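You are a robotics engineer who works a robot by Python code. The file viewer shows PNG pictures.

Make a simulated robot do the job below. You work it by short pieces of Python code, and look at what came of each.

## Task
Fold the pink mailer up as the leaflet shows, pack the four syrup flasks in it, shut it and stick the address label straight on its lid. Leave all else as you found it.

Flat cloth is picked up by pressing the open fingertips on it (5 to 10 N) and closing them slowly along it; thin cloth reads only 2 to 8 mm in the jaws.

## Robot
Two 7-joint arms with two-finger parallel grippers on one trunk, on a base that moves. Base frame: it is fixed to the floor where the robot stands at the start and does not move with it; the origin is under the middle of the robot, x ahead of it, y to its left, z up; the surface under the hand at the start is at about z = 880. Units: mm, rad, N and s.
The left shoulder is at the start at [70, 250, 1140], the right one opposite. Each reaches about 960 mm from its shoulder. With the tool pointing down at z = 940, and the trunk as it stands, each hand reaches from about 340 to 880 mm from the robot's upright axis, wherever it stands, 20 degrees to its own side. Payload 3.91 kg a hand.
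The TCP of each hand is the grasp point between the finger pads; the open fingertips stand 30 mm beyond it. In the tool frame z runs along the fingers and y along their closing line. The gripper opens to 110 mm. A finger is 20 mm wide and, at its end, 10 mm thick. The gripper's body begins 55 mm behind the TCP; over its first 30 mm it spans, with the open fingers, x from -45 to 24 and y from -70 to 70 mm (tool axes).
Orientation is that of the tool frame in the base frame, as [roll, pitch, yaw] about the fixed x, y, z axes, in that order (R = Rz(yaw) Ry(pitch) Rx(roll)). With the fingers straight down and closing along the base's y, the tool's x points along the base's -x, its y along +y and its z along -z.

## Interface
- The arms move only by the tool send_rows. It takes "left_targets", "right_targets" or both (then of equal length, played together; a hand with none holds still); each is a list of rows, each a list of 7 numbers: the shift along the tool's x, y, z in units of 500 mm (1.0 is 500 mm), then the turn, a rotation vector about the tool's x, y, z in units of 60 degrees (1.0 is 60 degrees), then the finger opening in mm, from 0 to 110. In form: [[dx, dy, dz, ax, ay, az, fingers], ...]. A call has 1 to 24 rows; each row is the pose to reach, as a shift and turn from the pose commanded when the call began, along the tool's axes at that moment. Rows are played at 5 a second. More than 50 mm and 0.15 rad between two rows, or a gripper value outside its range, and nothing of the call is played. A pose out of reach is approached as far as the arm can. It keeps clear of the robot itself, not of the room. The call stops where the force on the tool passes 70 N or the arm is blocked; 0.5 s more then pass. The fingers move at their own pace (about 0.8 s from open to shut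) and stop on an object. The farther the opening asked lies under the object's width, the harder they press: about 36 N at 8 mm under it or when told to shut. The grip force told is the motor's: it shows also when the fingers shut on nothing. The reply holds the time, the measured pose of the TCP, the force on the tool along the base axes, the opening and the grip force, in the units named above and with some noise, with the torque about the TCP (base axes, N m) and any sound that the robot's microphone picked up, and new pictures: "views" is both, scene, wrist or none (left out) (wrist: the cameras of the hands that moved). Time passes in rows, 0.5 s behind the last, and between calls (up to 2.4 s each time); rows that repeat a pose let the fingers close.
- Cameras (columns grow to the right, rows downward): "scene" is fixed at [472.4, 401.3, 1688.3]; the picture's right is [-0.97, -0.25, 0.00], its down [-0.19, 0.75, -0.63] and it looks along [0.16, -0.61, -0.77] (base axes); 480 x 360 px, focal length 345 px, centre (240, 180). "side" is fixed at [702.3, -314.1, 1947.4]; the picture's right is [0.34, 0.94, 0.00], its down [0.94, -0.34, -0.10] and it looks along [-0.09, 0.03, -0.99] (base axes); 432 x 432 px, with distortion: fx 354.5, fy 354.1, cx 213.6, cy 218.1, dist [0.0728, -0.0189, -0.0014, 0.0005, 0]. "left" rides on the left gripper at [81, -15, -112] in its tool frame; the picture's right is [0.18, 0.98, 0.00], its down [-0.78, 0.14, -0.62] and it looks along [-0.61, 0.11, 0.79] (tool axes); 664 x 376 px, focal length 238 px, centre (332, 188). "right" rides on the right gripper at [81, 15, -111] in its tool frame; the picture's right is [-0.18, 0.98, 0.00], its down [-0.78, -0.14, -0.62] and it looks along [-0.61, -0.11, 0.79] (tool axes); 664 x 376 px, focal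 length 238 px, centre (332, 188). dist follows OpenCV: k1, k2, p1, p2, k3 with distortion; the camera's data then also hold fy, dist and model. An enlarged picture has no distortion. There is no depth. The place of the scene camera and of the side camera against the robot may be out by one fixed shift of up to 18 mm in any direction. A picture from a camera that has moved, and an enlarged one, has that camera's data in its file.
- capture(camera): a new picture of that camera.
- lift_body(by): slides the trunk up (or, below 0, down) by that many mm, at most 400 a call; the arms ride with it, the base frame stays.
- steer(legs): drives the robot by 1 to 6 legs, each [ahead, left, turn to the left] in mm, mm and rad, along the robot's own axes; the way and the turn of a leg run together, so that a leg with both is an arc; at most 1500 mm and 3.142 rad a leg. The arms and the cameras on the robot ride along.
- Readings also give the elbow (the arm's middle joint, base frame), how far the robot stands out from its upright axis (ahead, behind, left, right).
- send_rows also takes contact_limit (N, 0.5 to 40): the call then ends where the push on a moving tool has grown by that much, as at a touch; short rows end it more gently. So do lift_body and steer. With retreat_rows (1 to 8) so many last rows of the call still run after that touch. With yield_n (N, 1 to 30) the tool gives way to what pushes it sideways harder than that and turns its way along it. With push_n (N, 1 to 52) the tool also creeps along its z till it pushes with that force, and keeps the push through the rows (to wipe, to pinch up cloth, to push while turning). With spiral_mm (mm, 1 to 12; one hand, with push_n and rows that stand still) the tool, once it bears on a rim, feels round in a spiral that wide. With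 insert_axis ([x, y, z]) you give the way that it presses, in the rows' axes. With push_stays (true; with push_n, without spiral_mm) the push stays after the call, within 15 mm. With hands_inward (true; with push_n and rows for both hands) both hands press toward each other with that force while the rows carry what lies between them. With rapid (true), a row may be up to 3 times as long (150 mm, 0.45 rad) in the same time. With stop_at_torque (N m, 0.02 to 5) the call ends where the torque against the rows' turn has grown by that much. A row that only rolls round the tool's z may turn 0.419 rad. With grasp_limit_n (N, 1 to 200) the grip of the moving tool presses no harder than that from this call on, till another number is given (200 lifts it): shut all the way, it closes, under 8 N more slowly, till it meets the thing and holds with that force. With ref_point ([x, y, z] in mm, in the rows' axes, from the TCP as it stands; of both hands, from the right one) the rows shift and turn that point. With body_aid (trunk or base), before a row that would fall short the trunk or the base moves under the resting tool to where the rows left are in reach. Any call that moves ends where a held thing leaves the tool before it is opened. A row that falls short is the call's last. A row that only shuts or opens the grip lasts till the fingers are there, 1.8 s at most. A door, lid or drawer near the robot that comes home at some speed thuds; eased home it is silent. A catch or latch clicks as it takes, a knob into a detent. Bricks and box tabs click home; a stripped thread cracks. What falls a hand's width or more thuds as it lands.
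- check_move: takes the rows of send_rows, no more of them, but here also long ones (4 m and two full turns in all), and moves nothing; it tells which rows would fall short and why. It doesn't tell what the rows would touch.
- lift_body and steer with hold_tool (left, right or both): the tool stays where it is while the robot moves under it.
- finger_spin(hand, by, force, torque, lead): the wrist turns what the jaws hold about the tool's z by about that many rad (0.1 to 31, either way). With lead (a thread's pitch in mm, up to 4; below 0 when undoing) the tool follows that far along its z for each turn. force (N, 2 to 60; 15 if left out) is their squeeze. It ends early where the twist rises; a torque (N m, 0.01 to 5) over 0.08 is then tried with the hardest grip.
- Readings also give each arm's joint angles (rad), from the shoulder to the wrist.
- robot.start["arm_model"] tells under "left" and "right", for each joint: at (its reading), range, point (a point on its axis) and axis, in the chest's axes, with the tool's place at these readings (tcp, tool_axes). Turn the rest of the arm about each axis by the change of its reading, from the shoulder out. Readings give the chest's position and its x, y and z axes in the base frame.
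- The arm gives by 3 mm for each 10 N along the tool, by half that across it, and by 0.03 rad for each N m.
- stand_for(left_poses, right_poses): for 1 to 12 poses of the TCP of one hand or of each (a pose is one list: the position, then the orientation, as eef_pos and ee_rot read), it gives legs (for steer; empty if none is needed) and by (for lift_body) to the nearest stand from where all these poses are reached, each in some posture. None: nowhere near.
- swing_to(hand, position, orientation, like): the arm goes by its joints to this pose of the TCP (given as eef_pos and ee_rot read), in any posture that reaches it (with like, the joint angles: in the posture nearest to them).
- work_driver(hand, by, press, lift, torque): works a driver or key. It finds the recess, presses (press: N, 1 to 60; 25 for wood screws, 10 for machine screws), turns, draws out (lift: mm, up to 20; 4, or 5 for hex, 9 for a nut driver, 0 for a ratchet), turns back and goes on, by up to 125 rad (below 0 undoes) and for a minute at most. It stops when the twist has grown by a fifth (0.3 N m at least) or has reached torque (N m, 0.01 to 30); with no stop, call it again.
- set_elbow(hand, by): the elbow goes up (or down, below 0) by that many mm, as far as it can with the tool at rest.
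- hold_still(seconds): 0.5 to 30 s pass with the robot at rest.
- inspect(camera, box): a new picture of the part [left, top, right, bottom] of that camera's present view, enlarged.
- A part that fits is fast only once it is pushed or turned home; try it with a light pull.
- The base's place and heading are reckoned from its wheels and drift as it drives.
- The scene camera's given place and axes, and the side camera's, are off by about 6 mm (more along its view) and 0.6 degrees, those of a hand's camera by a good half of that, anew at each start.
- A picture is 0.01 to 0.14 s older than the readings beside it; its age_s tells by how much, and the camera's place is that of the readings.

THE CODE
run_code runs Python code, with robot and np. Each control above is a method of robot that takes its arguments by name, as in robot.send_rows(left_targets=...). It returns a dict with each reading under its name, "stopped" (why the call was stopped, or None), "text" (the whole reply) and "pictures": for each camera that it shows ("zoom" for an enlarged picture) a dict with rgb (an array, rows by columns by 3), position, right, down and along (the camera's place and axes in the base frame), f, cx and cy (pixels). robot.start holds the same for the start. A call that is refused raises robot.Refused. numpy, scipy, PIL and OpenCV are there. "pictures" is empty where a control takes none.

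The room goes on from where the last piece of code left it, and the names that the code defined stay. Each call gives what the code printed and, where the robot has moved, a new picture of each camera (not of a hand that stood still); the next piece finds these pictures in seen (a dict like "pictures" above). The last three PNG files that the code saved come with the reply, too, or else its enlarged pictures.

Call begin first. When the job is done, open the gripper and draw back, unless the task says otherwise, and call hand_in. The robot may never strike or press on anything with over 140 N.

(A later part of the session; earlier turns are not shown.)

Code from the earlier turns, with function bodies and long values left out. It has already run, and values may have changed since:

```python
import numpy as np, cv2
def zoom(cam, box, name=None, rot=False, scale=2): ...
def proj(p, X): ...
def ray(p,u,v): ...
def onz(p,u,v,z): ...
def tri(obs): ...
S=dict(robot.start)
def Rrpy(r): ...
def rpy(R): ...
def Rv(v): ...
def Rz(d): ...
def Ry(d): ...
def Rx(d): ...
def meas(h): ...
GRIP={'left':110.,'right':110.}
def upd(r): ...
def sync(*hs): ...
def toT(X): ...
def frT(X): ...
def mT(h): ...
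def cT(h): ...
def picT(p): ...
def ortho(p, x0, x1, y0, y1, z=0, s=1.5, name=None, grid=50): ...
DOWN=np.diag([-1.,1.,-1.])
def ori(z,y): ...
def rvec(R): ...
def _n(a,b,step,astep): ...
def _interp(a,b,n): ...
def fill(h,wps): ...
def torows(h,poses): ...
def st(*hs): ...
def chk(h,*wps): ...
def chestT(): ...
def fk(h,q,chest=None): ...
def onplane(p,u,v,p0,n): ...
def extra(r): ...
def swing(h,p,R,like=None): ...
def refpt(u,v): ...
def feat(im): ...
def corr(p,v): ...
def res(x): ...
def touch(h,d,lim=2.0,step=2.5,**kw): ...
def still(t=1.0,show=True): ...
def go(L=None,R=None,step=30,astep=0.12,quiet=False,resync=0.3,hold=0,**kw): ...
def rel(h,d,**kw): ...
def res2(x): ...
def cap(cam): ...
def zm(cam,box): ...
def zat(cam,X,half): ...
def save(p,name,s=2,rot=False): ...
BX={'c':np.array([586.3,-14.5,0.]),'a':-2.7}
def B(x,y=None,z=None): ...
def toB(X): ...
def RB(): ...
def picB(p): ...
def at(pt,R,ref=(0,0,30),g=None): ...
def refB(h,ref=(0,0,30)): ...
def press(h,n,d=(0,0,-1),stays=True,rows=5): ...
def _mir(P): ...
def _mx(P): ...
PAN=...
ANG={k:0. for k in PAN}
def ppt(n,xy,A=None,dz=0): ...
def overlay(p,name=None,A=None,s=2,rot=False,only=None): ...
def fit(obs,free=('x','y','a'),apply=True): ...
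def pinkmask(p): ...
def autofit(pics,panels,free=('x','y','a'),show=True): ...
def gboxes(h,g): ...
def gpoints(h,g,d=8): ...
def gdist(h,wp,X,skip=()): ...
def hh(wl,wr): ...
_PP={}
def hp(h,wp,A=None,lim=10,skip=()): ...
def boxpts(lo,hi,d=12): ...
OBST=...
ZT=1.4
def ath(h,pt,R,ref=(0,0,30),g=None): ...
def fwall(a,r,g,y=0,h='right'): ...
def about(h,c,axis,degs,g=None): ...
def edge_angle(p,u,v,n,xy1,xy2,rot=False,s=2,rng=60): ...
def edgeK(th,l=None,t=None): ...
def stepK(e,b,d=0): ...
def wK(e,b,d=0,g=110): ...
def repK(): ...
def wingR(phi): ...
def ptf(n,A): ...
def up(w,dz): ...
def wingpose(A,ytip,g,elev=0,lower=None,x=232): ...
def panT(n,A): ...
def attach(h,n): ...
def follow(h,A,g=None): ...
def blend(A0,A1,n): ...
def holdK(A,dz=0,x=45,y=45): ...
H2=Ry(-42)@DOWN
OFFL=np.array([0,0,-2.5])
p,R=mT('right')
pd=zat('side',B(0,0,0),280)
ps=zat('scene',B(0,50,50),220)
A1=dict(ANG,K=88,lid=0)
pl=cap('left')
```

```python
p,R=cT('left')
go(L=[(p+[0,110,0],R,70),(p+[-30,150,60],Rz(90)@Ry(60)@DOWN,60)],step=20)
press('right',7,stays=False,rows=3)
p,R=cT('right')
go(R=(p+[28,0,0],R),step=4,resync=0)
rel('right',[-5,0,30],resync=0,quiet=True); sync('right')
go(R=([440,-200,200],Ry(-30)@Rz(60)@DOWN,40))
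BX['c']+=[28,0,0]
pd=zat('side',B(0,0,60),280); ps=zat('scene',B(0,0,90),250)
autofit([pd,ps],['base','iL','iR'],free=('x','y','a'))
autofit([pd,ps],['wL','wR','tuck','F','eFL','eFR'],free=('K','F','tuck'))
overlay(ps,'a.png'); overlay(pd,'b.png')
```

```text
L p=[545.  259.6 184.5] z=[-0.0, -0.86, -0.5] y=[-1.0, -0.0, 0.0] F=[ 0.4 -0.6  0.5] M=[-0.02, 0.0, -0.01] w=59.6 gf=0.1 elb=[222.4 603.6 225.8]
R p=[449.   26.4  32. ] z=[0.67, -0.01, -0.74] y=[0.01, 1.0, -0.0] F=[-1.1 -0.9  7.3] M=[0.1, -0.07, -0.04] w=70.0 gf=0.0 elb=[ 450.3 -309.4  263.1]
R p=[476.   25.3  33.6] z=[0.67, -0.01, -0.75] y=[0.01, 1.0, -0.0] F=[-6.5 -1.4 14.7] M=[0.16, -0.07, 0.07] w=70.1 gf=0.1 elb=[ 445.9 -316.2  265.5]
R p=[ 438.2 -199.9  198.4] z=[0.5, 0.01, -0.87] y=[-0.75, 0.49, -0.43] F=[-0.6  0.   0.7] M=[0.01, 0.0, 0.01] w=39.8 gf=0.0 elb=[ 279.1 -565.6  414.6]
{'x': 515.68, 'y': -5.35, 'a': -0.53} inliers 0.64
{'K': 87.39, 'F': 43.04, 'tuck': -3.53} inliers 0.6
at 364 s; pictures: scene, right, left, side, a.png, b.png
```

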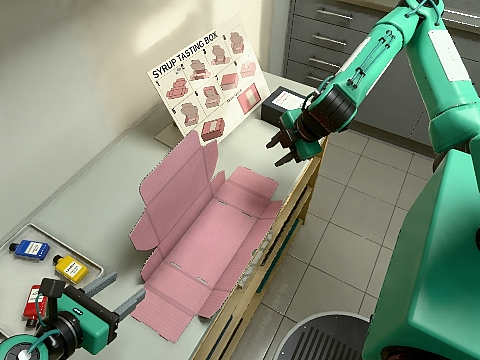

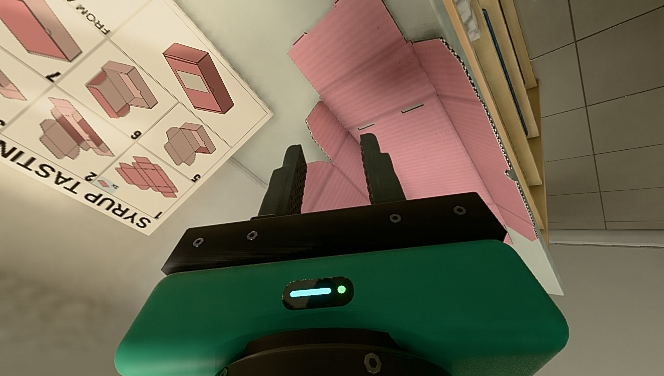

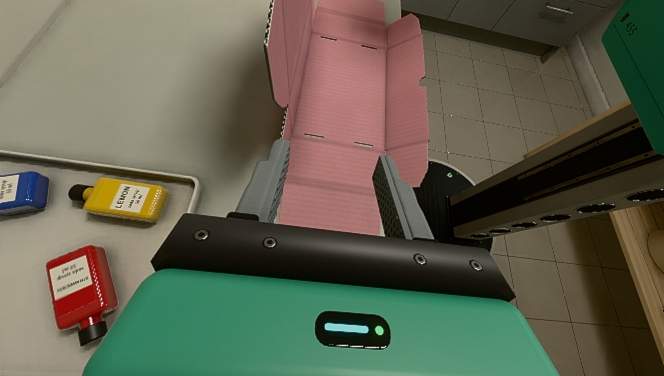

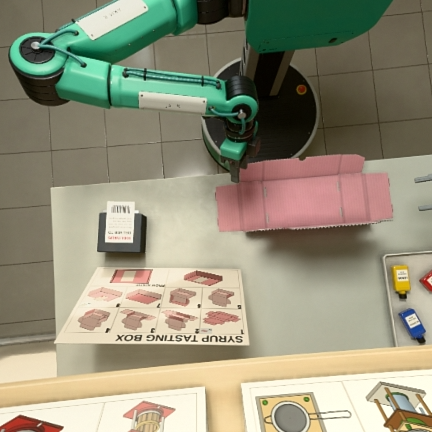

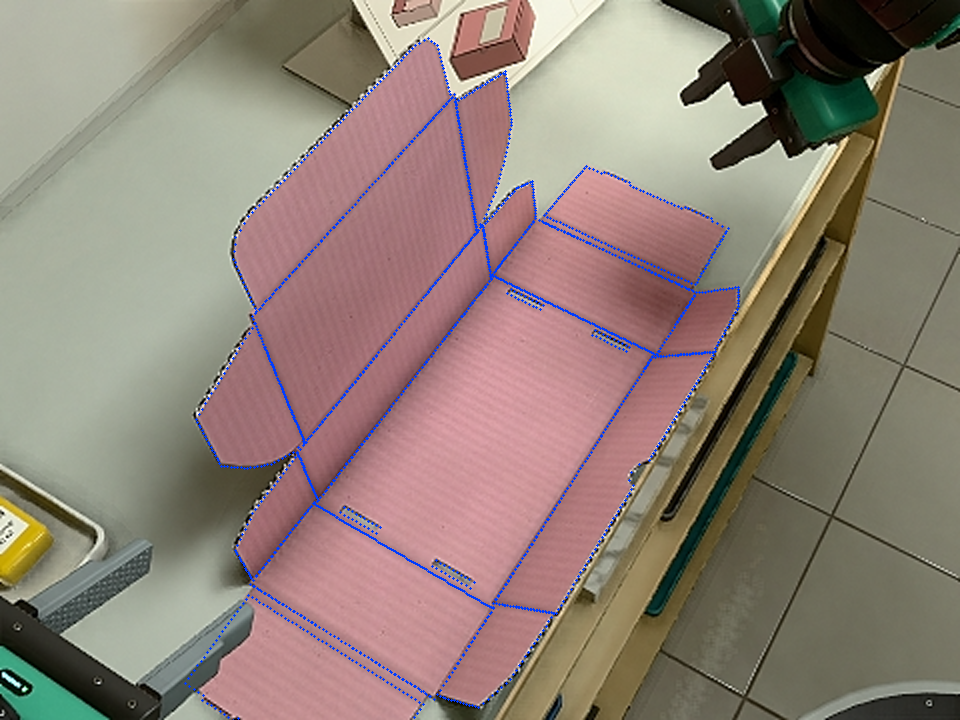

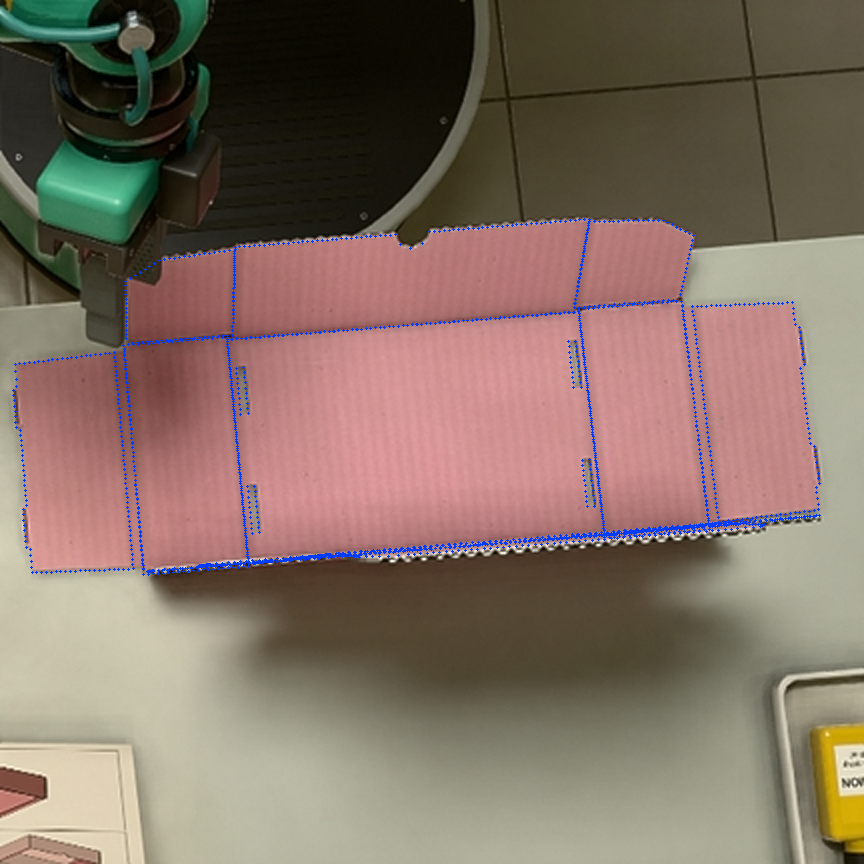

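```python
def elbow_est(h,wp):
    _,_,pts,_=fk(h,S[h+'_joint angles']); Sh,E,W0=pts[1],pts[3],pts[5]
    a=np.linalg.norm(E-Sh); b=np.linalg.norm(W0-E); W=wp[0]-wp[1][:,2]*190
    d=np.linalg.norm(W-Sh); u=(W-Sh)/d; x=min(a,(a*a-b*b+d*d)/(2*d)); r=np.sqrt(max(a*a-x*x,0))
    v=E-Sh; v=v-u*(v@u); v/=np.linalg.norm(v)
    return Sh+u*x+v*r,W
def segd(X,a,b):
    t=np.clip((X-a)@(b-a)/((b-a)@(b-a)),0,1); return np.linalg.norm(X-(a+t[:,None]*(b-a)),axis=1)
_hp0=hp
def hp(h,wp,A=None,lim=10,skip=()):
    out=_hp0(h,wp,A,lim,skip); E,W=elbow_est(h,wp)
    d=min((segd(B(ppt(n,_PP[n],A)),E,W).min()-55,n) for n in PAN)
    if d[0]<lim+15: out['forearm']=(round(float(d[0]),1),d[1])
    d=segd(OBST,E,W).min()-55
    if d<lim+15: out['forearm-obst']=round(float(d),1)
    return out
print(hp('right',fwall(102,33,3),dict(ANG,F=102),lim=20))
go(R=[fwall(43,110,40),fwall(43,80,40)],quiet=True)
go(R=fwall(43,33,40),step=12,quiet=True)
go(R=fwall(43,33,0),hold=5,resync=0)
go(R=[fwall(a,33,0) for a in np.linspace(47,102,15)],resync=0); still()
go(R=[fwall(a,33,0) for a in np.linspace(98,72,7)],resync=0); still()
go(R=(None,None,40),hold=3,resync=0,quiet=True)
go(R=fwall(72,100,40),step=15)
ANG['F']=70
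pd=zat('side',B(0,0,60),280); ps=zat('scene',B(0,0,90),250)
autofit([pd,ps],['base','iL','iR','F','eFL','eFR'],free=('x','y','a','F'))
HS=Rz(90)@Ry(45)@DOWN
wl=ath('left',[15,145,3],HS,(-10,0,30),60)
RP=Ry(-38)@DOWN
def fpush(a,r=54,y=70,gap=0):
    u=np.array([-np.cos(np.radians(a)),0,np.sin(np.radians(a))]); n=np.array([-u[2],0,u[0]])
    return ath('right',np.array([-74.3,y,ZT])+r*u+n*(1.5+gap),RP,(-10,0,30),0)
for a in(70,90,110,130): print(a,hp('right',fpush(a),dict(ANG,F=a),lim=15),hp('left',wl,dict(ANG,F=a),lim=15),hh(wl,fpush(a)))
```

```text
{'F': (0.5, 'f+')}
   > right hand out of reach, approached as far as the arm can: row 2 (row 2: joint 4 at its end (1 is at the shoulder); short by 6.0 mm and 0.017 rad)
   ! short right 195.5 0.474
R p=[394.5  -5.9  43.5] z=[0.73, -0.0, -0.69] y=[-0.69, 0.01, -0.73] F=[0.2 1.1 1.3] M=[0.05, -0.02, 0.0] w=0.1 gf=26.0 elb=[ 449.3 -262.1  355.2]
R p=[456.3  -5.7  63. ] z=[-0.21, 0.0, -0.98] y=[-0.98, 0.0, 0.21] F=[-0.  -0.3  0.1] M=[-0.01, -0.0, -0.03] w=0.1 gf=26.0 elb=[ 438.  -362.7  338.4]
   left p [544.7 259.5 184. ] Fmean [0.16, 0.09, -0.14]
   right p [456.2  -5.8  62.9] Fmean [0.1, 0.08, -0.25]
R p=[423.2  -4.8  62.5] z=[0.31, 0.0, -0.95] y=[-0.95, 0.01, -0.31] F=[ 0.  -0.4  0.4] M=[0.01, 0.0, -0.02] w=0.1 gf=25.2 elb=[ 435.2 -347.3  382.5]
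   left p [544.7 259.5 184. ] Fmean [0.04, -0.04, -0.14]
   right p [423.1  -4.7  62.3] Fmean [0.0, 0.0, 0.15]
R p=[402.1  -5.6 122.8] z=[0.3, 0.0, -0.95] y=[-0.95, 0.01, -0.3] F=[-0.6 -0.7  0. ] M=[-0.04, -0.02, 0.03] w=40.1 gf=0.0 elb=[ 422.  -351.3  421.5]
{'x': 522.51, 'y': 17.65, 'a': -3.61, 'F': 250.23} inliers 0.33
70 {'F': (1.4, 'f-')} {'oL': (2.6, 'f+'), 'table': (4.0, 'f+')} (91.4, 'f+', 'f+')
90 {'F': (1.6, 'f+')} {'oL': (2.6, 'f+'), 'table': (4.0, 'f+')} (80.3, 'f+', 'f+')
110 {'F': (1.6, 'f-')} {'oL': (2.6, 'f+'), 'table': (4.0, 'f+')} (68.9, 'f+', 'f+')
130 {'F': (1.2, 'f+')} {'eFL': (4.8, 'F+'), 'oL': (2.6, 'f+'), 'table': (4.0, 'f+')} (57.7, 'rail', 'rail')
at 381 s; pictures: scene, right, side, 503_zoom.png, 505_zoom.png
```

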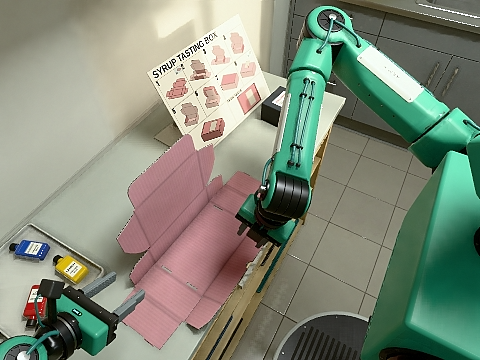

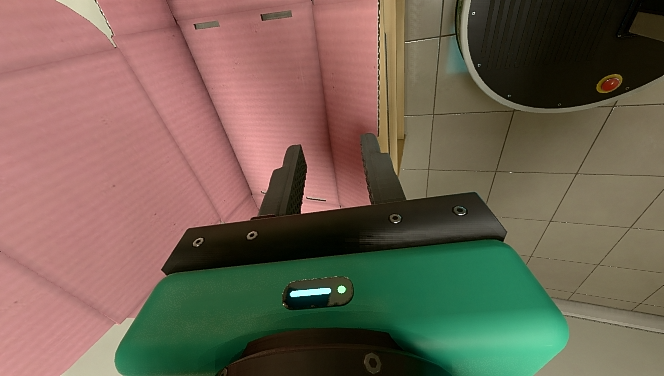

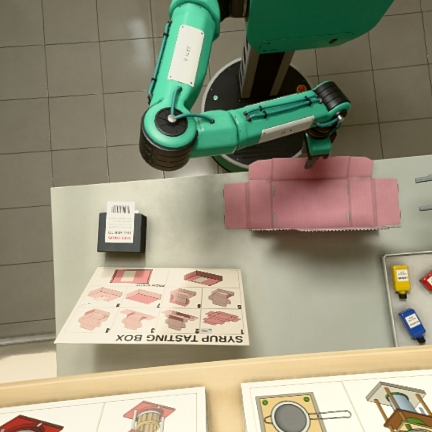

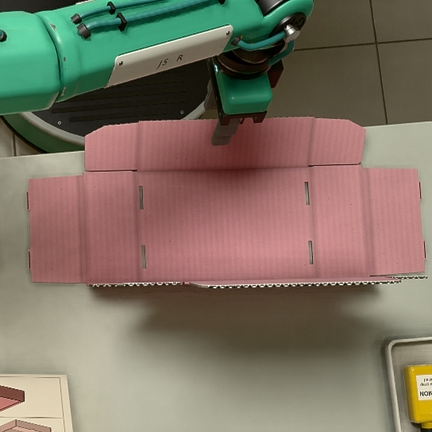

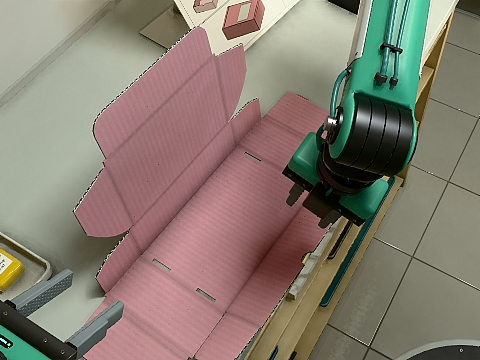

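```python
_go1=go
class Abort(Exception): pass
def go(*a,**kw):
    r=_go1(*a,**kw)
    if 'out of reach' in r['text'] or 'leant' in r['text'] or (r['stopped'] and 'contact_limit' not in kw and 'stop_at_torque' not in kw):
        st(); raise Abort(r['stopped'] or 'short or leant')
    return r
def drive(dx,dy=0,da=0):
    r=upd(robot.steer(legs=[[dx,dy,da]])); extra(r); sync(); print('robot at',toT([*S['robot x, y, heading'][:2],880])[:2],S['robot x, y, heading'][2])
go(R=(cT('right')[0]+[30,0,60],))
drive(-50)
ANG['F']=38
pd=zat('side',B(0,0,60),280); ps=zat('scene',B(0,0,90),250)
autofit([pd,ps],['base','iL','iR'],free=('x','y','a'))
autofit([pd,ps],['wL','wR','tuck','F','eFL','eFR'],free=('K','F','tuck'))
overlay(ps,'a.png'); overlay(pd,'b.png')
```

```text
R p=[432.2  -6.1 183.6] z=[0.3, 0.0, -0.95] y=[-0.95, 0.01, -0.3] F=[0.7 0.5 0.9] M=[0.01, -0.01, -0.01] w=40.1 gf=0.1 elb=[ 410.5 -366.9  449.3]
robot at [-67.9   2.7] -0.258
{'x': 522.52, 'y': 17.13, 'a': -3.57} inliers 0.59
{'K': 86.62, 'F': 29.92, 'tuck': -3.32} inliers 0.65
at 384 s; pictures: scene, right, left, side, a.png, b.png
```

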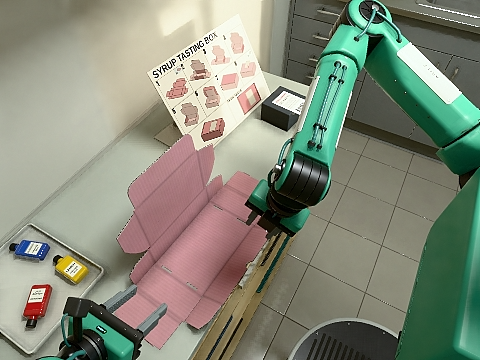

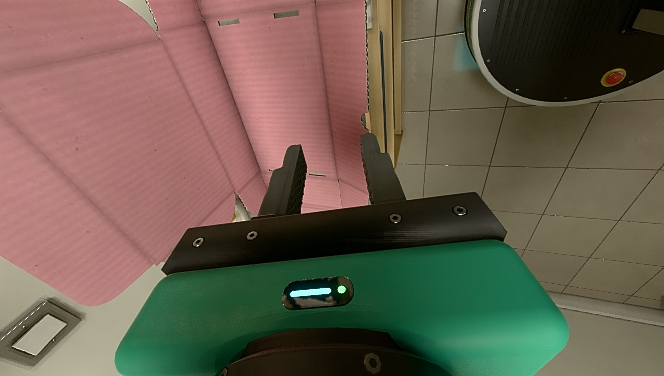

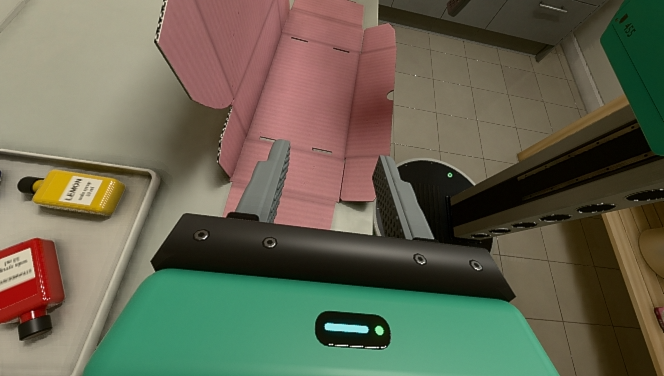

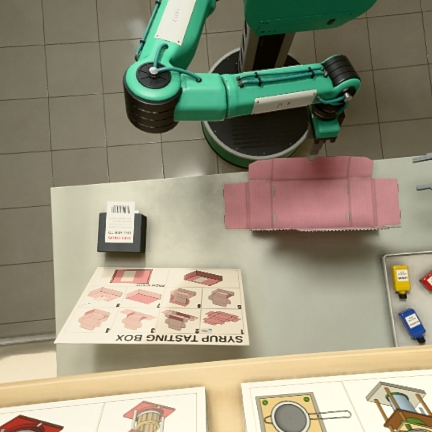

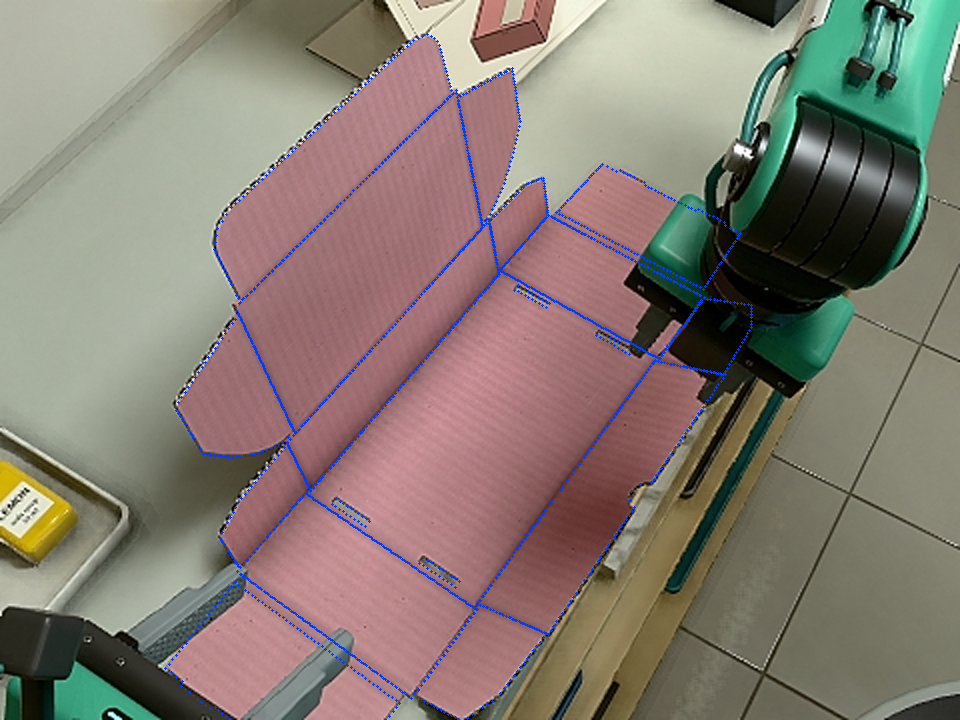

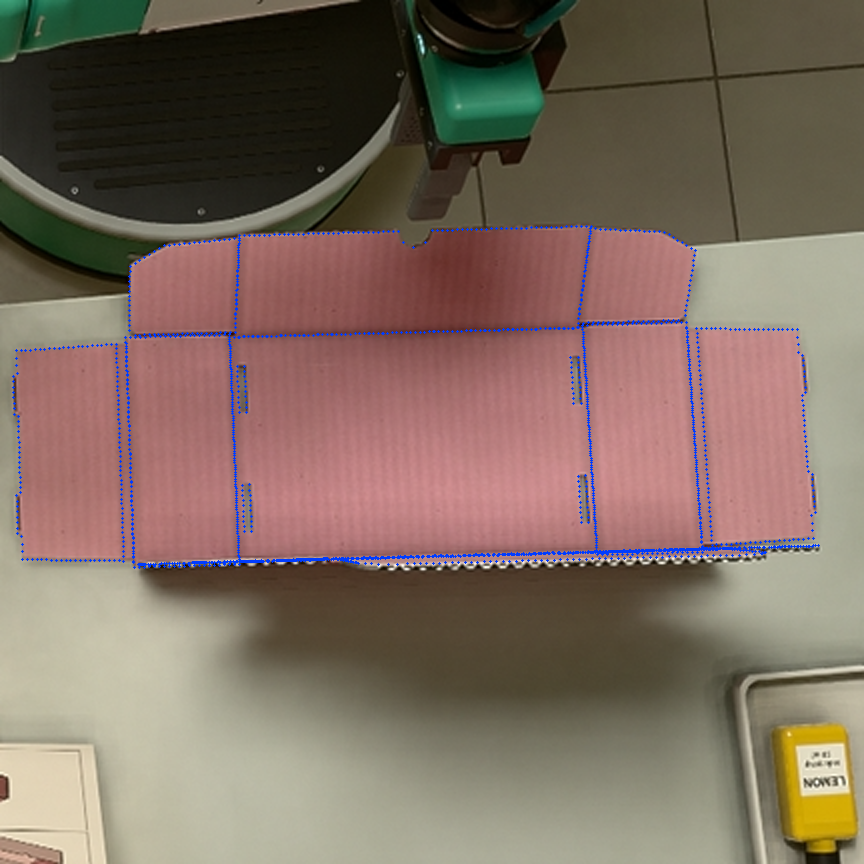

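```python
def fw2(a,at_,r,g): 
    w=fwall(a,r,g); w2=fwall(at_,r,g); tip=w[0]+w[1][:,2]*30; return (tip-w2[1][:,2]*30,w2[1],g)
chk('right',fw2(36,45,100,50),fw2(34,40,80,50),fw2(34,38,35,50))
print(hp('right',fw2(34,38,35,50),lim=20))
go(R=[fw2(40,50,110,50),fw2(34,40,80,50)],hold=2)
overlay(cap('right'),'a.png',rot=True)
```

```text
every row is in reach
{'F': (17.3, 'F+')}
R p=[359.6  27.5  65.7] z=[0.77, -0.05, -0.64] y=[-0.64, 0.04, -0.77] F=[-0.  -1.  -0.1] M=[-0.04, 0.02, -0.02] w=50.0 gf=0.0 elb=[ 389.4 -209.6  404.4]
at 386 s; pictures: scene, right, side, a.png
```

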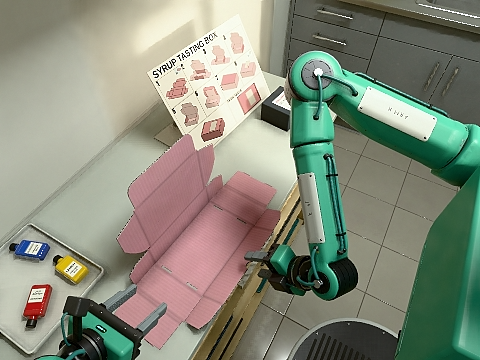

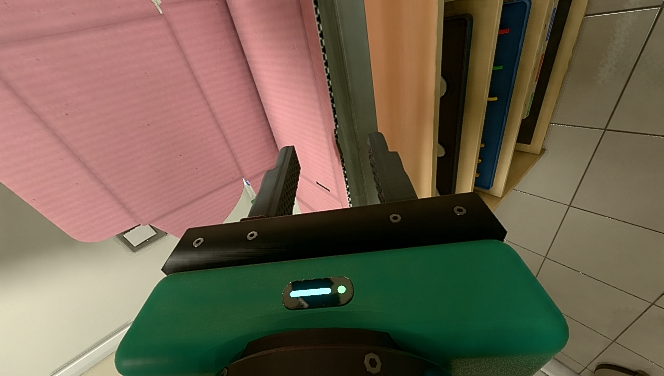

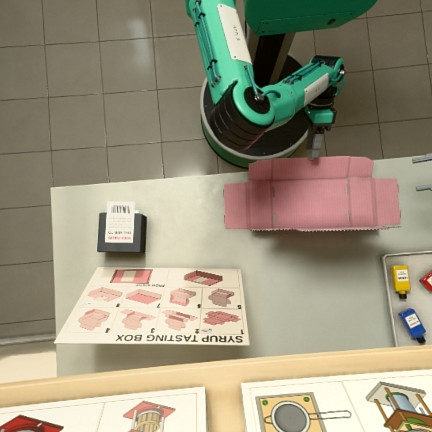

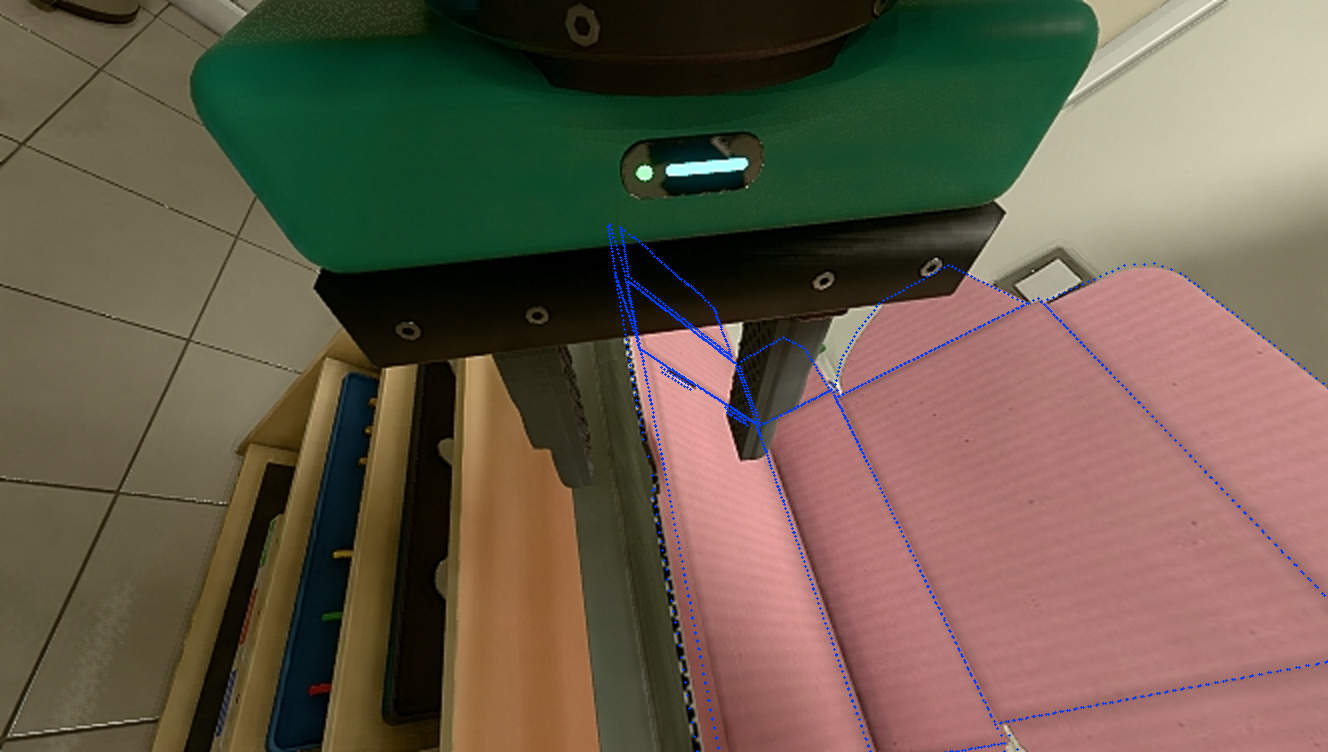

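```python
go(R=[fw2(33,38,75,28),fw2(34,38,36,28)],step=10,quiet=True)
go(R=fwall(37,35,0),hold=5,resync=0)
assert S['right_grip_width']>1.5
go(R=[fwall(a,35,0) for a in np.linspace(41,90,13)],resync=0); still()
p,R=cT('right'); pb=toB(p); Rb=RB().T@R
BX['c']=np.array([525.,0,0]); BX['a']=0.
go(R=(B(pb),RB()@Rb),step=6,astep=.02,resync=0)
go(R=[fwall(a,35,0) for a in (94,98,102,98,94,88,82,76,72)],resync=0); still()
go(R=(None,None,40),hold=3,resync=0,quiet=True)
go(R=fwall(72,100,40),step=15)
ANG['F']=70
pd=zat('side',B(0,0,60),280); ps=zat('scene',B(0,0,90),250)
autofit([pd,ps],['base','iL','iR','F','eFL','eFR'],free=('x','y','a','F'))
overlay(ps,'a.png')
```

```text
R p=[396.   24.3  40.9] z=[0.8, -0.05, -0.6] y=[-0.6, 0.04, -0.8] F=[ 0.1 -1.2  2.9] M=[-0.04, -0.15, -0.03] w=2.5 gf=35.8 elb=[ 393.9 -212.4  389.1]
R p=[449.3  22.4  68.3] z=[0.01, -0.0, -1.0] y=[-1.0, 0.07, -0.01] F=[-0.6  0.4  6.6] M=[-0.05, -0.15, 0.01] w=2.5 gf=36.0 elb=[ 389.7 -327.7  371.2]
   left p [493.6 260.4 183.4] Fmean [0.15, 0.17, -0.09]
   right p [449.3  22.4  68.3] Fmean [-0.55, 0.55, 6.55]
R p=[452.2   2.4  68.5] z=[0.01, 0.0, -1.0] y=[-1.0, 0.0, -0.01] F=[0.3 1.2 5.6] M=[0.33, -0.17, 0.02] w=2.5 gf=35.9 elb=[ 387.3 -347.   377.1]
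R p=[433.2  -0.4  65. ] z=[0.32, 0.0, -0.95] y=[-0.95, 0.01, -0.32] F=[ 1.3 -0.9  5. ] M=[0.16, -0.24, -0.03] w=2.5 gf=35.5 elb=[ 384.6 -341.   404.4]
   left p [493.8 260.3 183.4] Fmean [0.19, 0.21, 0.08]
   right p [433.2  -0.4  65. ] Fmean [1.2, -1.04, 4.71]
R p=[411.5   0.1 125.2] z=[0.31, -0.0, -0.95] y=[-0.95, -0.0, -0.31] F=[-0.9 -0.5 -0.8] M=[-0.01, 0.02, 0.02] w=39.9 gf=0.1 elb=[ 365.4 -350.   441.7]
{'x': 527.57, 'y': 0.21, 'a': -0.6, 'F': 59.24} inliers 0.49
at 400 s; pictures: scene, right, side, a.png
```

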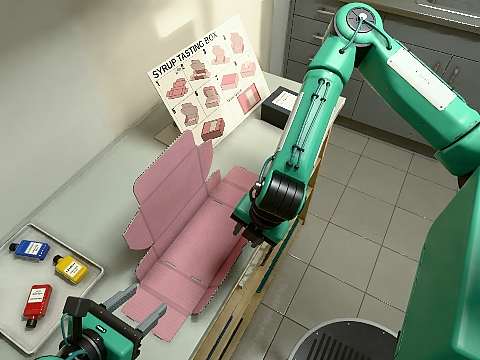

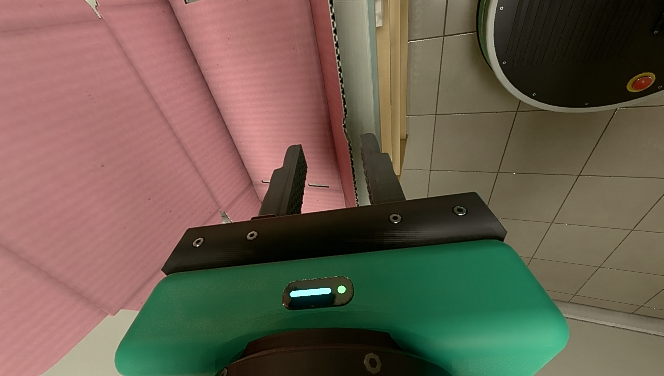

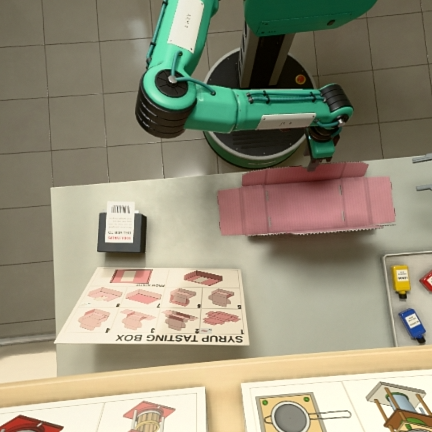

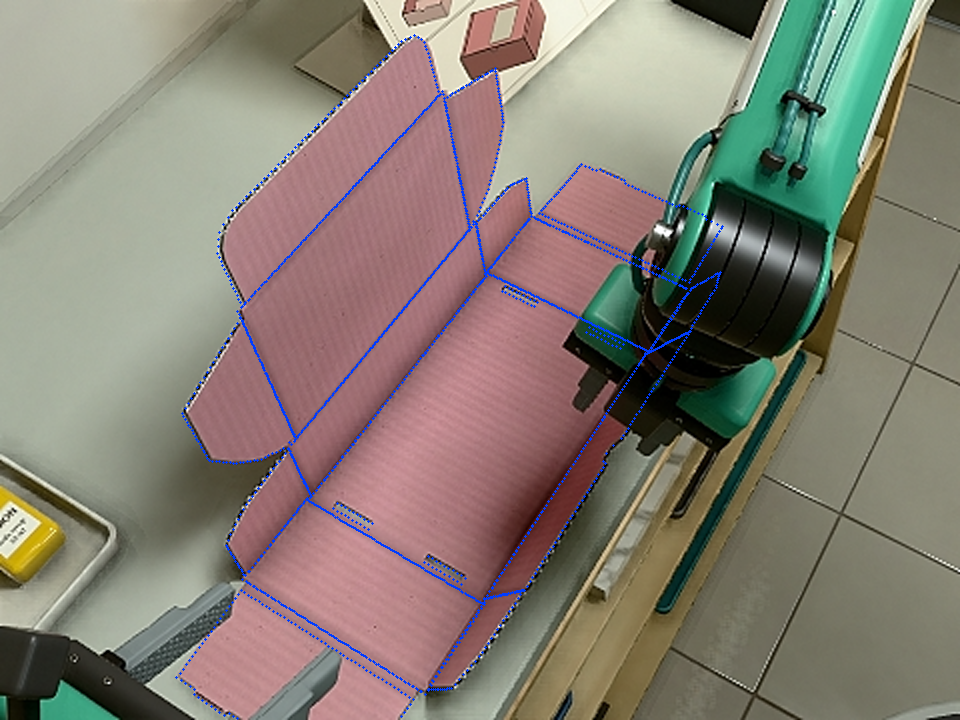

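```python
def holdside(h,x=25,y=145,g=50,tilt=45,n=16,z0=60):
    s=1 if h=='left' else -1
    R=Rz(90*s)@Ry(tilt)@DOWN; key='L' if s>0 else 'R'
    go(**{key:[ath(h,[x,s*(y+z0*.6),z0],R,(-10,0,30),g),ath(h,[x,s*y,12],R,(-10,0,30),g)]},quiet=True)
    touch(h,[0,0,-16],quiet=True); print('holder at',refB(h,(-10,0,30)))
    press(h,n,rows=4)
wl=ath('left',[25,145,3],HS,(-10,0,30),50)
for a in(60,90,120,138): print(a,hp('right',fpush(a),dict(ANG,F=a),lim=15),hp('left',wl,dict(ANG,F=a),lim=15),hh(wl,fpush(a)))
chk('right',up(fpush(60,gap=40),60),fpush(60,gap=12),fpush(90),fpush(138))
```

```text
60 {'F': (1.0, 'f+')} {'eKL': (11.7, 'F-'), 'oL': (2.6, 'f+'), 'table': (4.0, 'f+')} (108.8, 'f+', 'f+')
90 {'F': (1.6, 'f+')} {'eKL': (11.7, 'F-'), 'oL': (2.6, 'f+'), 'table': (4.0, 'f+')} (90.4, 'f+', 'f+')
120 {'F': (1.4, 'f+')} {'eKL': (11.7, 'F-'), 'oL': (2.6, 'f+'), 'table': (4.0, 'f+')} (70.3, 'rail', 'rail')
138 {'F': (1.0, 'f-')} {'eFL': (13.1, 'F+'), 'eKL': (11.7, 'F-'), 'oL': (2.6, 'f+'), 'table': (4.0, 'f+')} (57.4, 'rail', 'rail')
every row is in reach
at 400 s; pictures: scene, side
```

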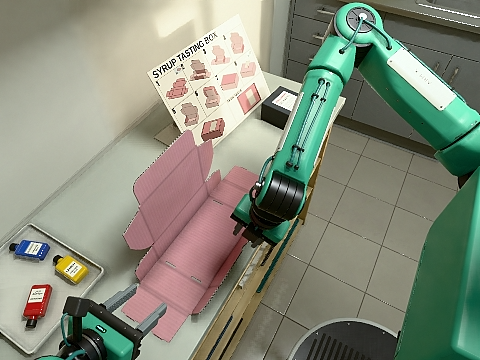

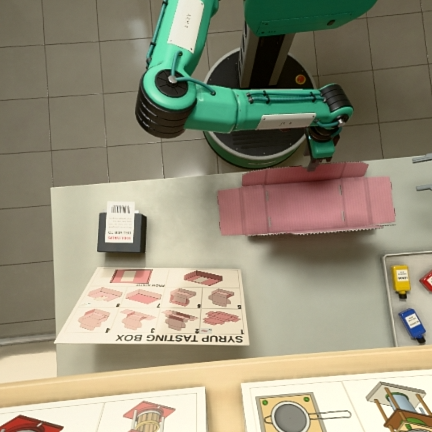

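```python
go(R=[up(fpush(60,gap=20),100),fpush(60,gap=25),fpush(60,gap=10)],quiet=True)
holdside('left')
go(R=[fpush(a) for a in np.linspace(60,136,20)],resync=0); still()
overlay(zat('scene',B(0,50,40),170),'b.png',A=dict(ANG,F=136))
go(R=[fpush(a) for a in np.linspace(130,75,9)],resync=0)
ANG['F']=88
pr=cap('right'); pl=cap('left'); overlay(pl,'a.png',rot=True)
pd=zat('side',B(0,0,60),280); overlay(pd,'c.png')
```

```text
> stopped in row 7 (left hand): the force on the tool changed by as much as was asked; the commanded pose now lies on the row's line, as far along as the tool got
holder at [ 26.  144.3   3.1]
L p=[553.1 159.   30.7] z=[-0.0, -0.72, -0.7] y=[-1.0, 0.0, -0.0] F=[-0.3  0.4 16.9] M=[-0.24, 0.15, -0.04] w=50.5 gf=0.1 elb=[263.4 525.2 173.5]
R p=[465.7  70.8  59.7] z=[0.62, -0.01, -0.78] y=[0.01, 1.0, -0.0] F=[-3.4 -0.9  4.6] M=[0.03, -0.05, -0.01] w=0.0 gf=27.7 elb=[ 400.3 -265.7  356.8]
   left p [552.7 158.7  30.7] Fmean [0.2, -0.07, 15.6]
   right p [465.8  70.8  59.6] Fmean [-3.44, 0.21, 3.82]
R p=[412.9  70.8  70.4] z=[0.62, -0.01, -0.79] y=[0.01, 1.0, -0.0] F=[-0.1 -0.2  0.3] M=[0.01, -0.01, 0.0] w=0.0 gf=28.0 elb=[ 397.4 -255.7  368.2]
at 417 s; pictures: scene, right, left, side, b.png, a.png, c.png
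```

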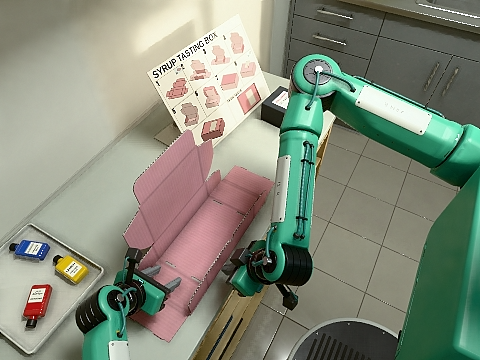

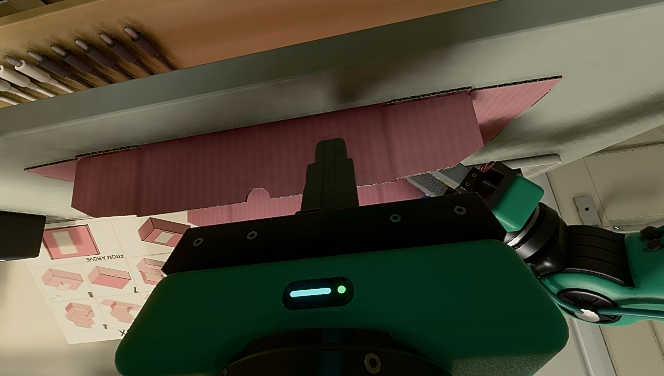

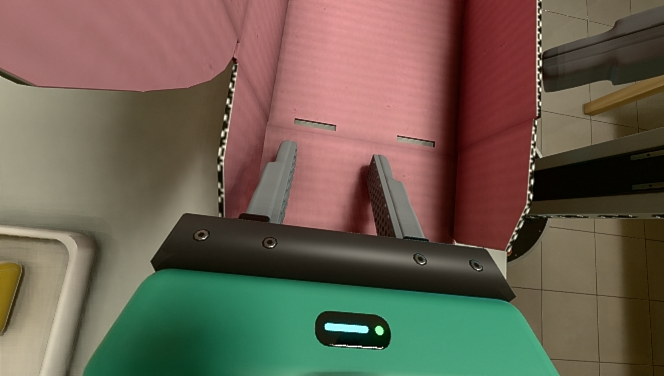

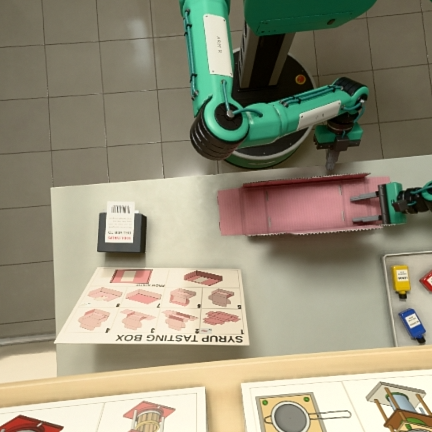

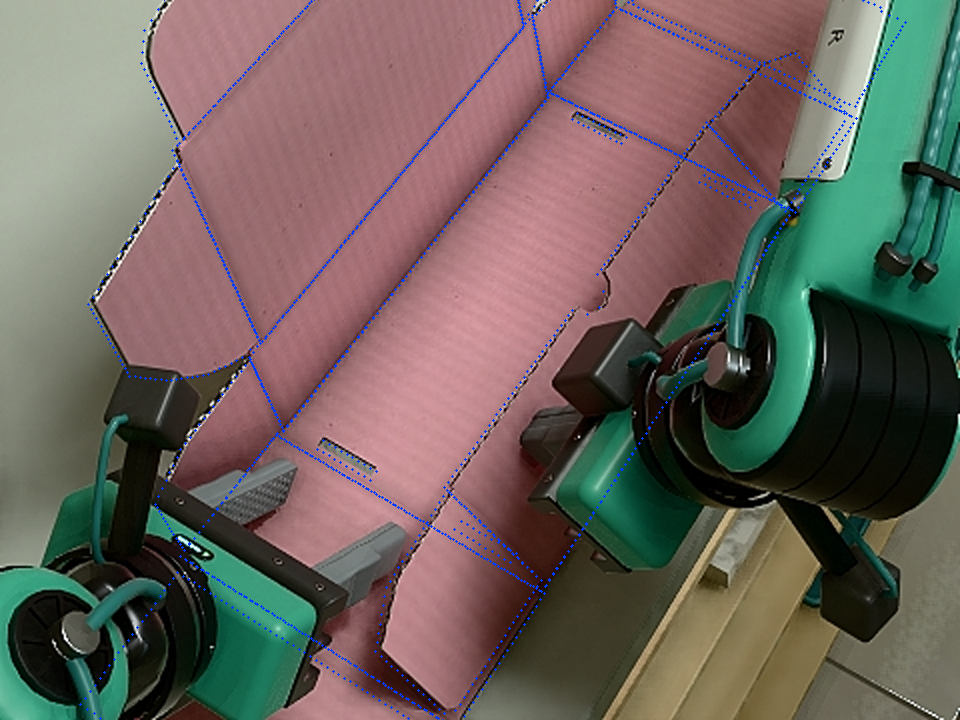

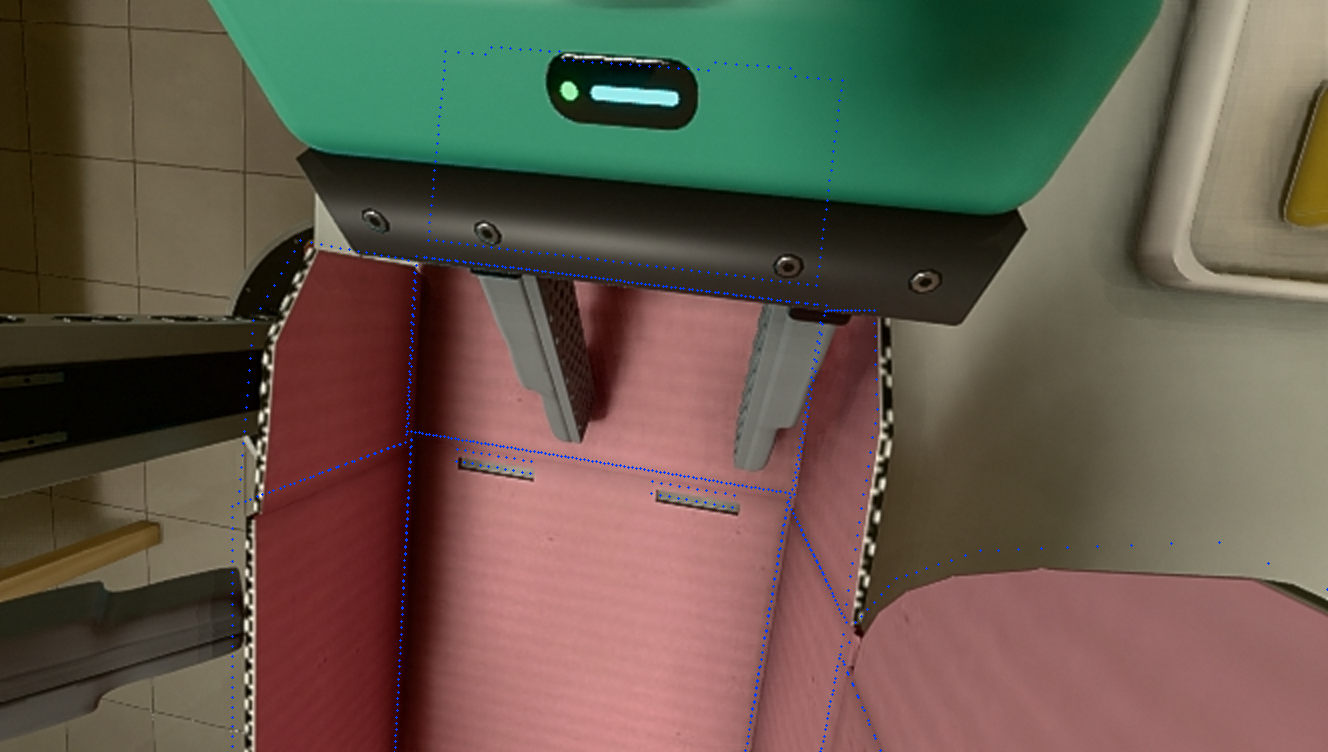

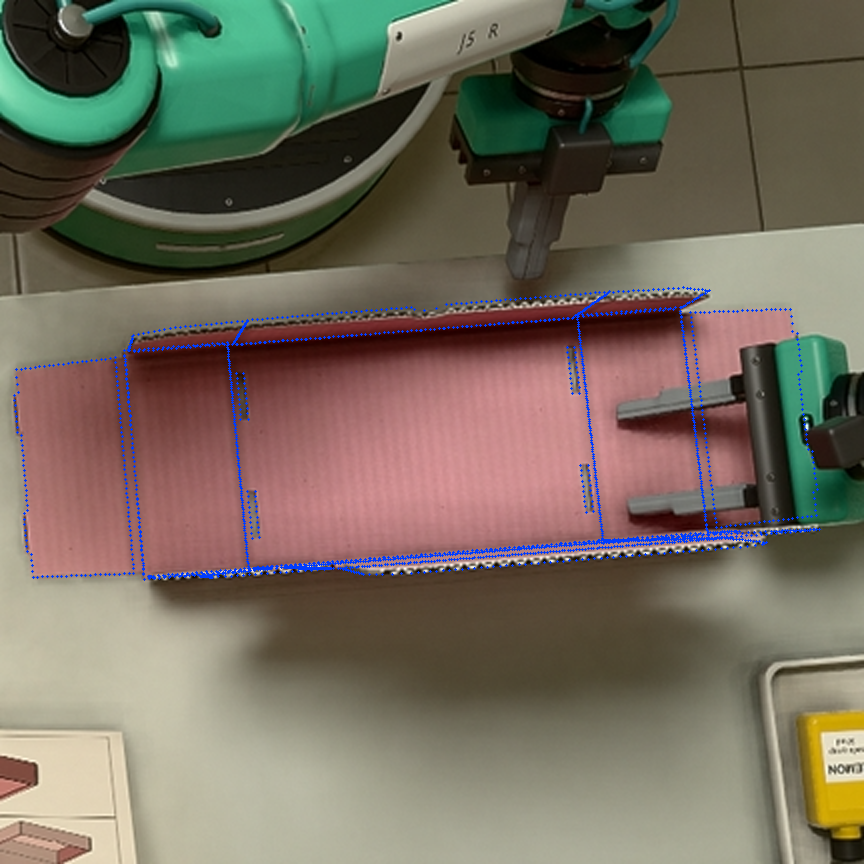

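```python
ANG['F']=91
def earpush(h,n,e,yaw,tilt,r=48,z=24,gap=0):
    s=1 if n[-1]=='L' else -1; fb=1 if n[1]=='K' else -1
    A=dict(ANG); A[n]=e; Rp,t=ptf(n,A); nrm=-Rp[:,2]
    c=ppt(n,[fb*(74.3+z),s*(113+r)],A)
    R=Rz(yaw)@Ry(tilt)@DOWN
    G,nm=gpoints(h,0,4); G=G[np.char.lower(nm).astype('U1')=='f']
    X=(G-[0,0,30])@R.T; X=X[X[:,2]+c[2]<62]
    tip=c+nrm*(1.5+gap-(X@nrm).min())
    return ath(h,tip,R,(0,0,30),0),A
def planear(h,n,yaws,tilt,emax=130,show=True):
    out=[]
    for e in np.linspace(0,emax,14):
        w,A=earpush(h,n,e,np.interp(e,[0,45,90,130],yaws),tilt); out.append(w)
        if show: print(round(e),toB(w[0]+w[1][:,2]*30),{k:v for k,v in hp(h,w,A,lim=12).items() if k!=n})
    return out
wK_=planear('right','eKR',[90,75,45,30],-35)
wF_=planear('right','eFR',[30,45,60,60],-20)
chk('right',up(wK_[0],100),*wK_)
```

```text
0 [  94.3 -161.    24.3] {}
10 [  84.3 -163.1   24.9] {}
20 [  74.3 -163.2   25.5] {}
30 [  64.8 -161.5   26.1] {}
40 [  56.9 -159.    26.5] {}
50 [  49.3 -155.    27. ] {}
60 [  42.5 -149.6   27.4] {}
70 [  36.7 -143.1   27.7] {}
80 [  32.  -135.6   28. ] {}
90 [  28.8 -127.4   28.2] {}
100 [  27.1 -118.5   28.3] {}
110 [  27.  -109.4   28.3] {}
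120 [  28.7 -100.3   28.2] {}
130 [ 32.1 -91.6  28. ] {}
0 [ -87.5 -161.    25.7] {}
10 [ -78.4 -162.7   25.5] {}
20 [ -69.  -162.6   25.3] {}
30 [ -59.7 -160.8   25.2] {}
40 [ -50.8 -157.1   25. ] {}
50 [ -43.5 -152.6   24.9] {}
60 [ -37.5 -147.8   24.8] {}
70 [ -32.3 -142.    24.7] {}
80 [ -28.1 -135.2   24.6] {}
90 [ -24.9 -127.6   24.6] {}
100 [ -23.  -119.6   24.5] {}
110 [ -22.6 -110.9   24.5] {}
120 [ -23.9 -101.9   24.5] {}
130 [-26.5 -93.6  24.6] {}
every row is in reach
at 417 s; pictures: scene, side
```

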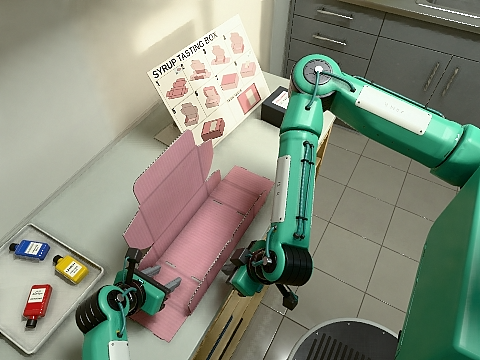

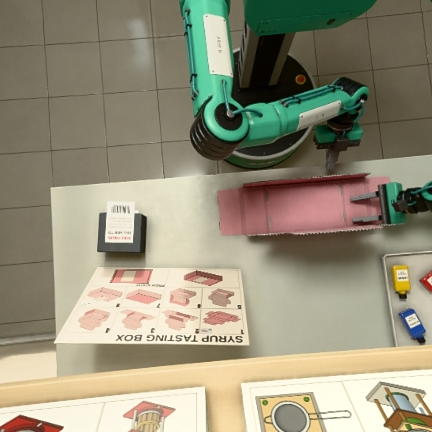

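```python
def pc(h,wps,A=None,lim=10,ignore=(),other=True,verbose=True):
    wps=fill(h,wps); cur=cT(h); worst={}
    o='left' if h=='right' else 'right'; wo=(*cT(o),GRIP[o])
    for i,w in enumerate(wps):
        for q in _interp(cur,w,_n(cur,w,15,.1)):
            r=hp(h,q,A,lim)
            if other:
                d=hh(q,wo) if h=='left' else hh(wo,q)
                if d[0]<lim+15: r['hand']=d
            for k,v in r.items():
                v=v if isinstance(v,tuple) else (v,)
                if k not in ignore and(k not in worst or v[0]<worst[k][0]): worst[k]=(*v,i)
        cur=w
    if verbose: print('path',h,worst)
    return worst
def sh(w,d,g=None): return (w[0]+RB()@np.asarray(d,float),w[1],w[2] if g is None else g)
app=[sh(fpush(75),[-20,0,70]),([430,-200,160],Rz(50)@Ry(-35)@DOWN,0),sh(wK_[0],[0,-55,80]),sh(wK_[0],[8,-45,10]),sh(wK_[0],[8,0,0])]
pc('right',app); chk('right',*app)
go(R=app)
go(R=wK_,resync=0); still()
overlay(zat('side',B(20,-120,30),110),'a.png',A=dict(ANG,eKR=130))
go(R=wK_[-2:6:-1]+[sh(wK_[7],[-10,-25,20])],resync=0)
ANG['eKR']=85
pr=cap('right'); overlay(pr,'b.png',rot=True); ps=zat('scene',B(20,-100,30),110); overlay(ps,'c.png')
```

```text
path right {}
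every row is in reach
R p=[ 627.7 -179.9   49.5] z=[0.01, 0.57, -0.82] y=[-1.0, 0.01, -0.0] F=[ 0.  -0.4 -0.4] M=[0.02, 0.04, -0.01] w=0.0 gf=28.1 elb=[ 326.9 -492.   293.2]
R p=[542.2 -99.4  53.9] z=[0.5, 0.28, -0.82] y=[-0.49, 0.87, -0.0] F=[-0.5 -0.3 -0.1] M=[0.01, 0.02, -0.02] w=0.0 gf=27.9 elb=[ 329.6 -480.1  352.7]
   left p [553.1 158.8  30.7] Fmean [0.41, 1.7, 16.14]
   right p [542.7 -99.5  54.4] Fmean [-0.08, -0.95, 0.29]
R p=[ 542.4 -181.5   72.9] z=[0.31, 0.48, -0.82] y=[-0.85, 0.53, -0.0] F=[-0.6 -0.7  0.2] M=[-0.0, -0.02, 0.02] w=0.0 gf=27.9 elb=[ 266.2 -547.3  357.1]
at 429 s; pictures: scene, right, side, a.png, b.png, c.png
```

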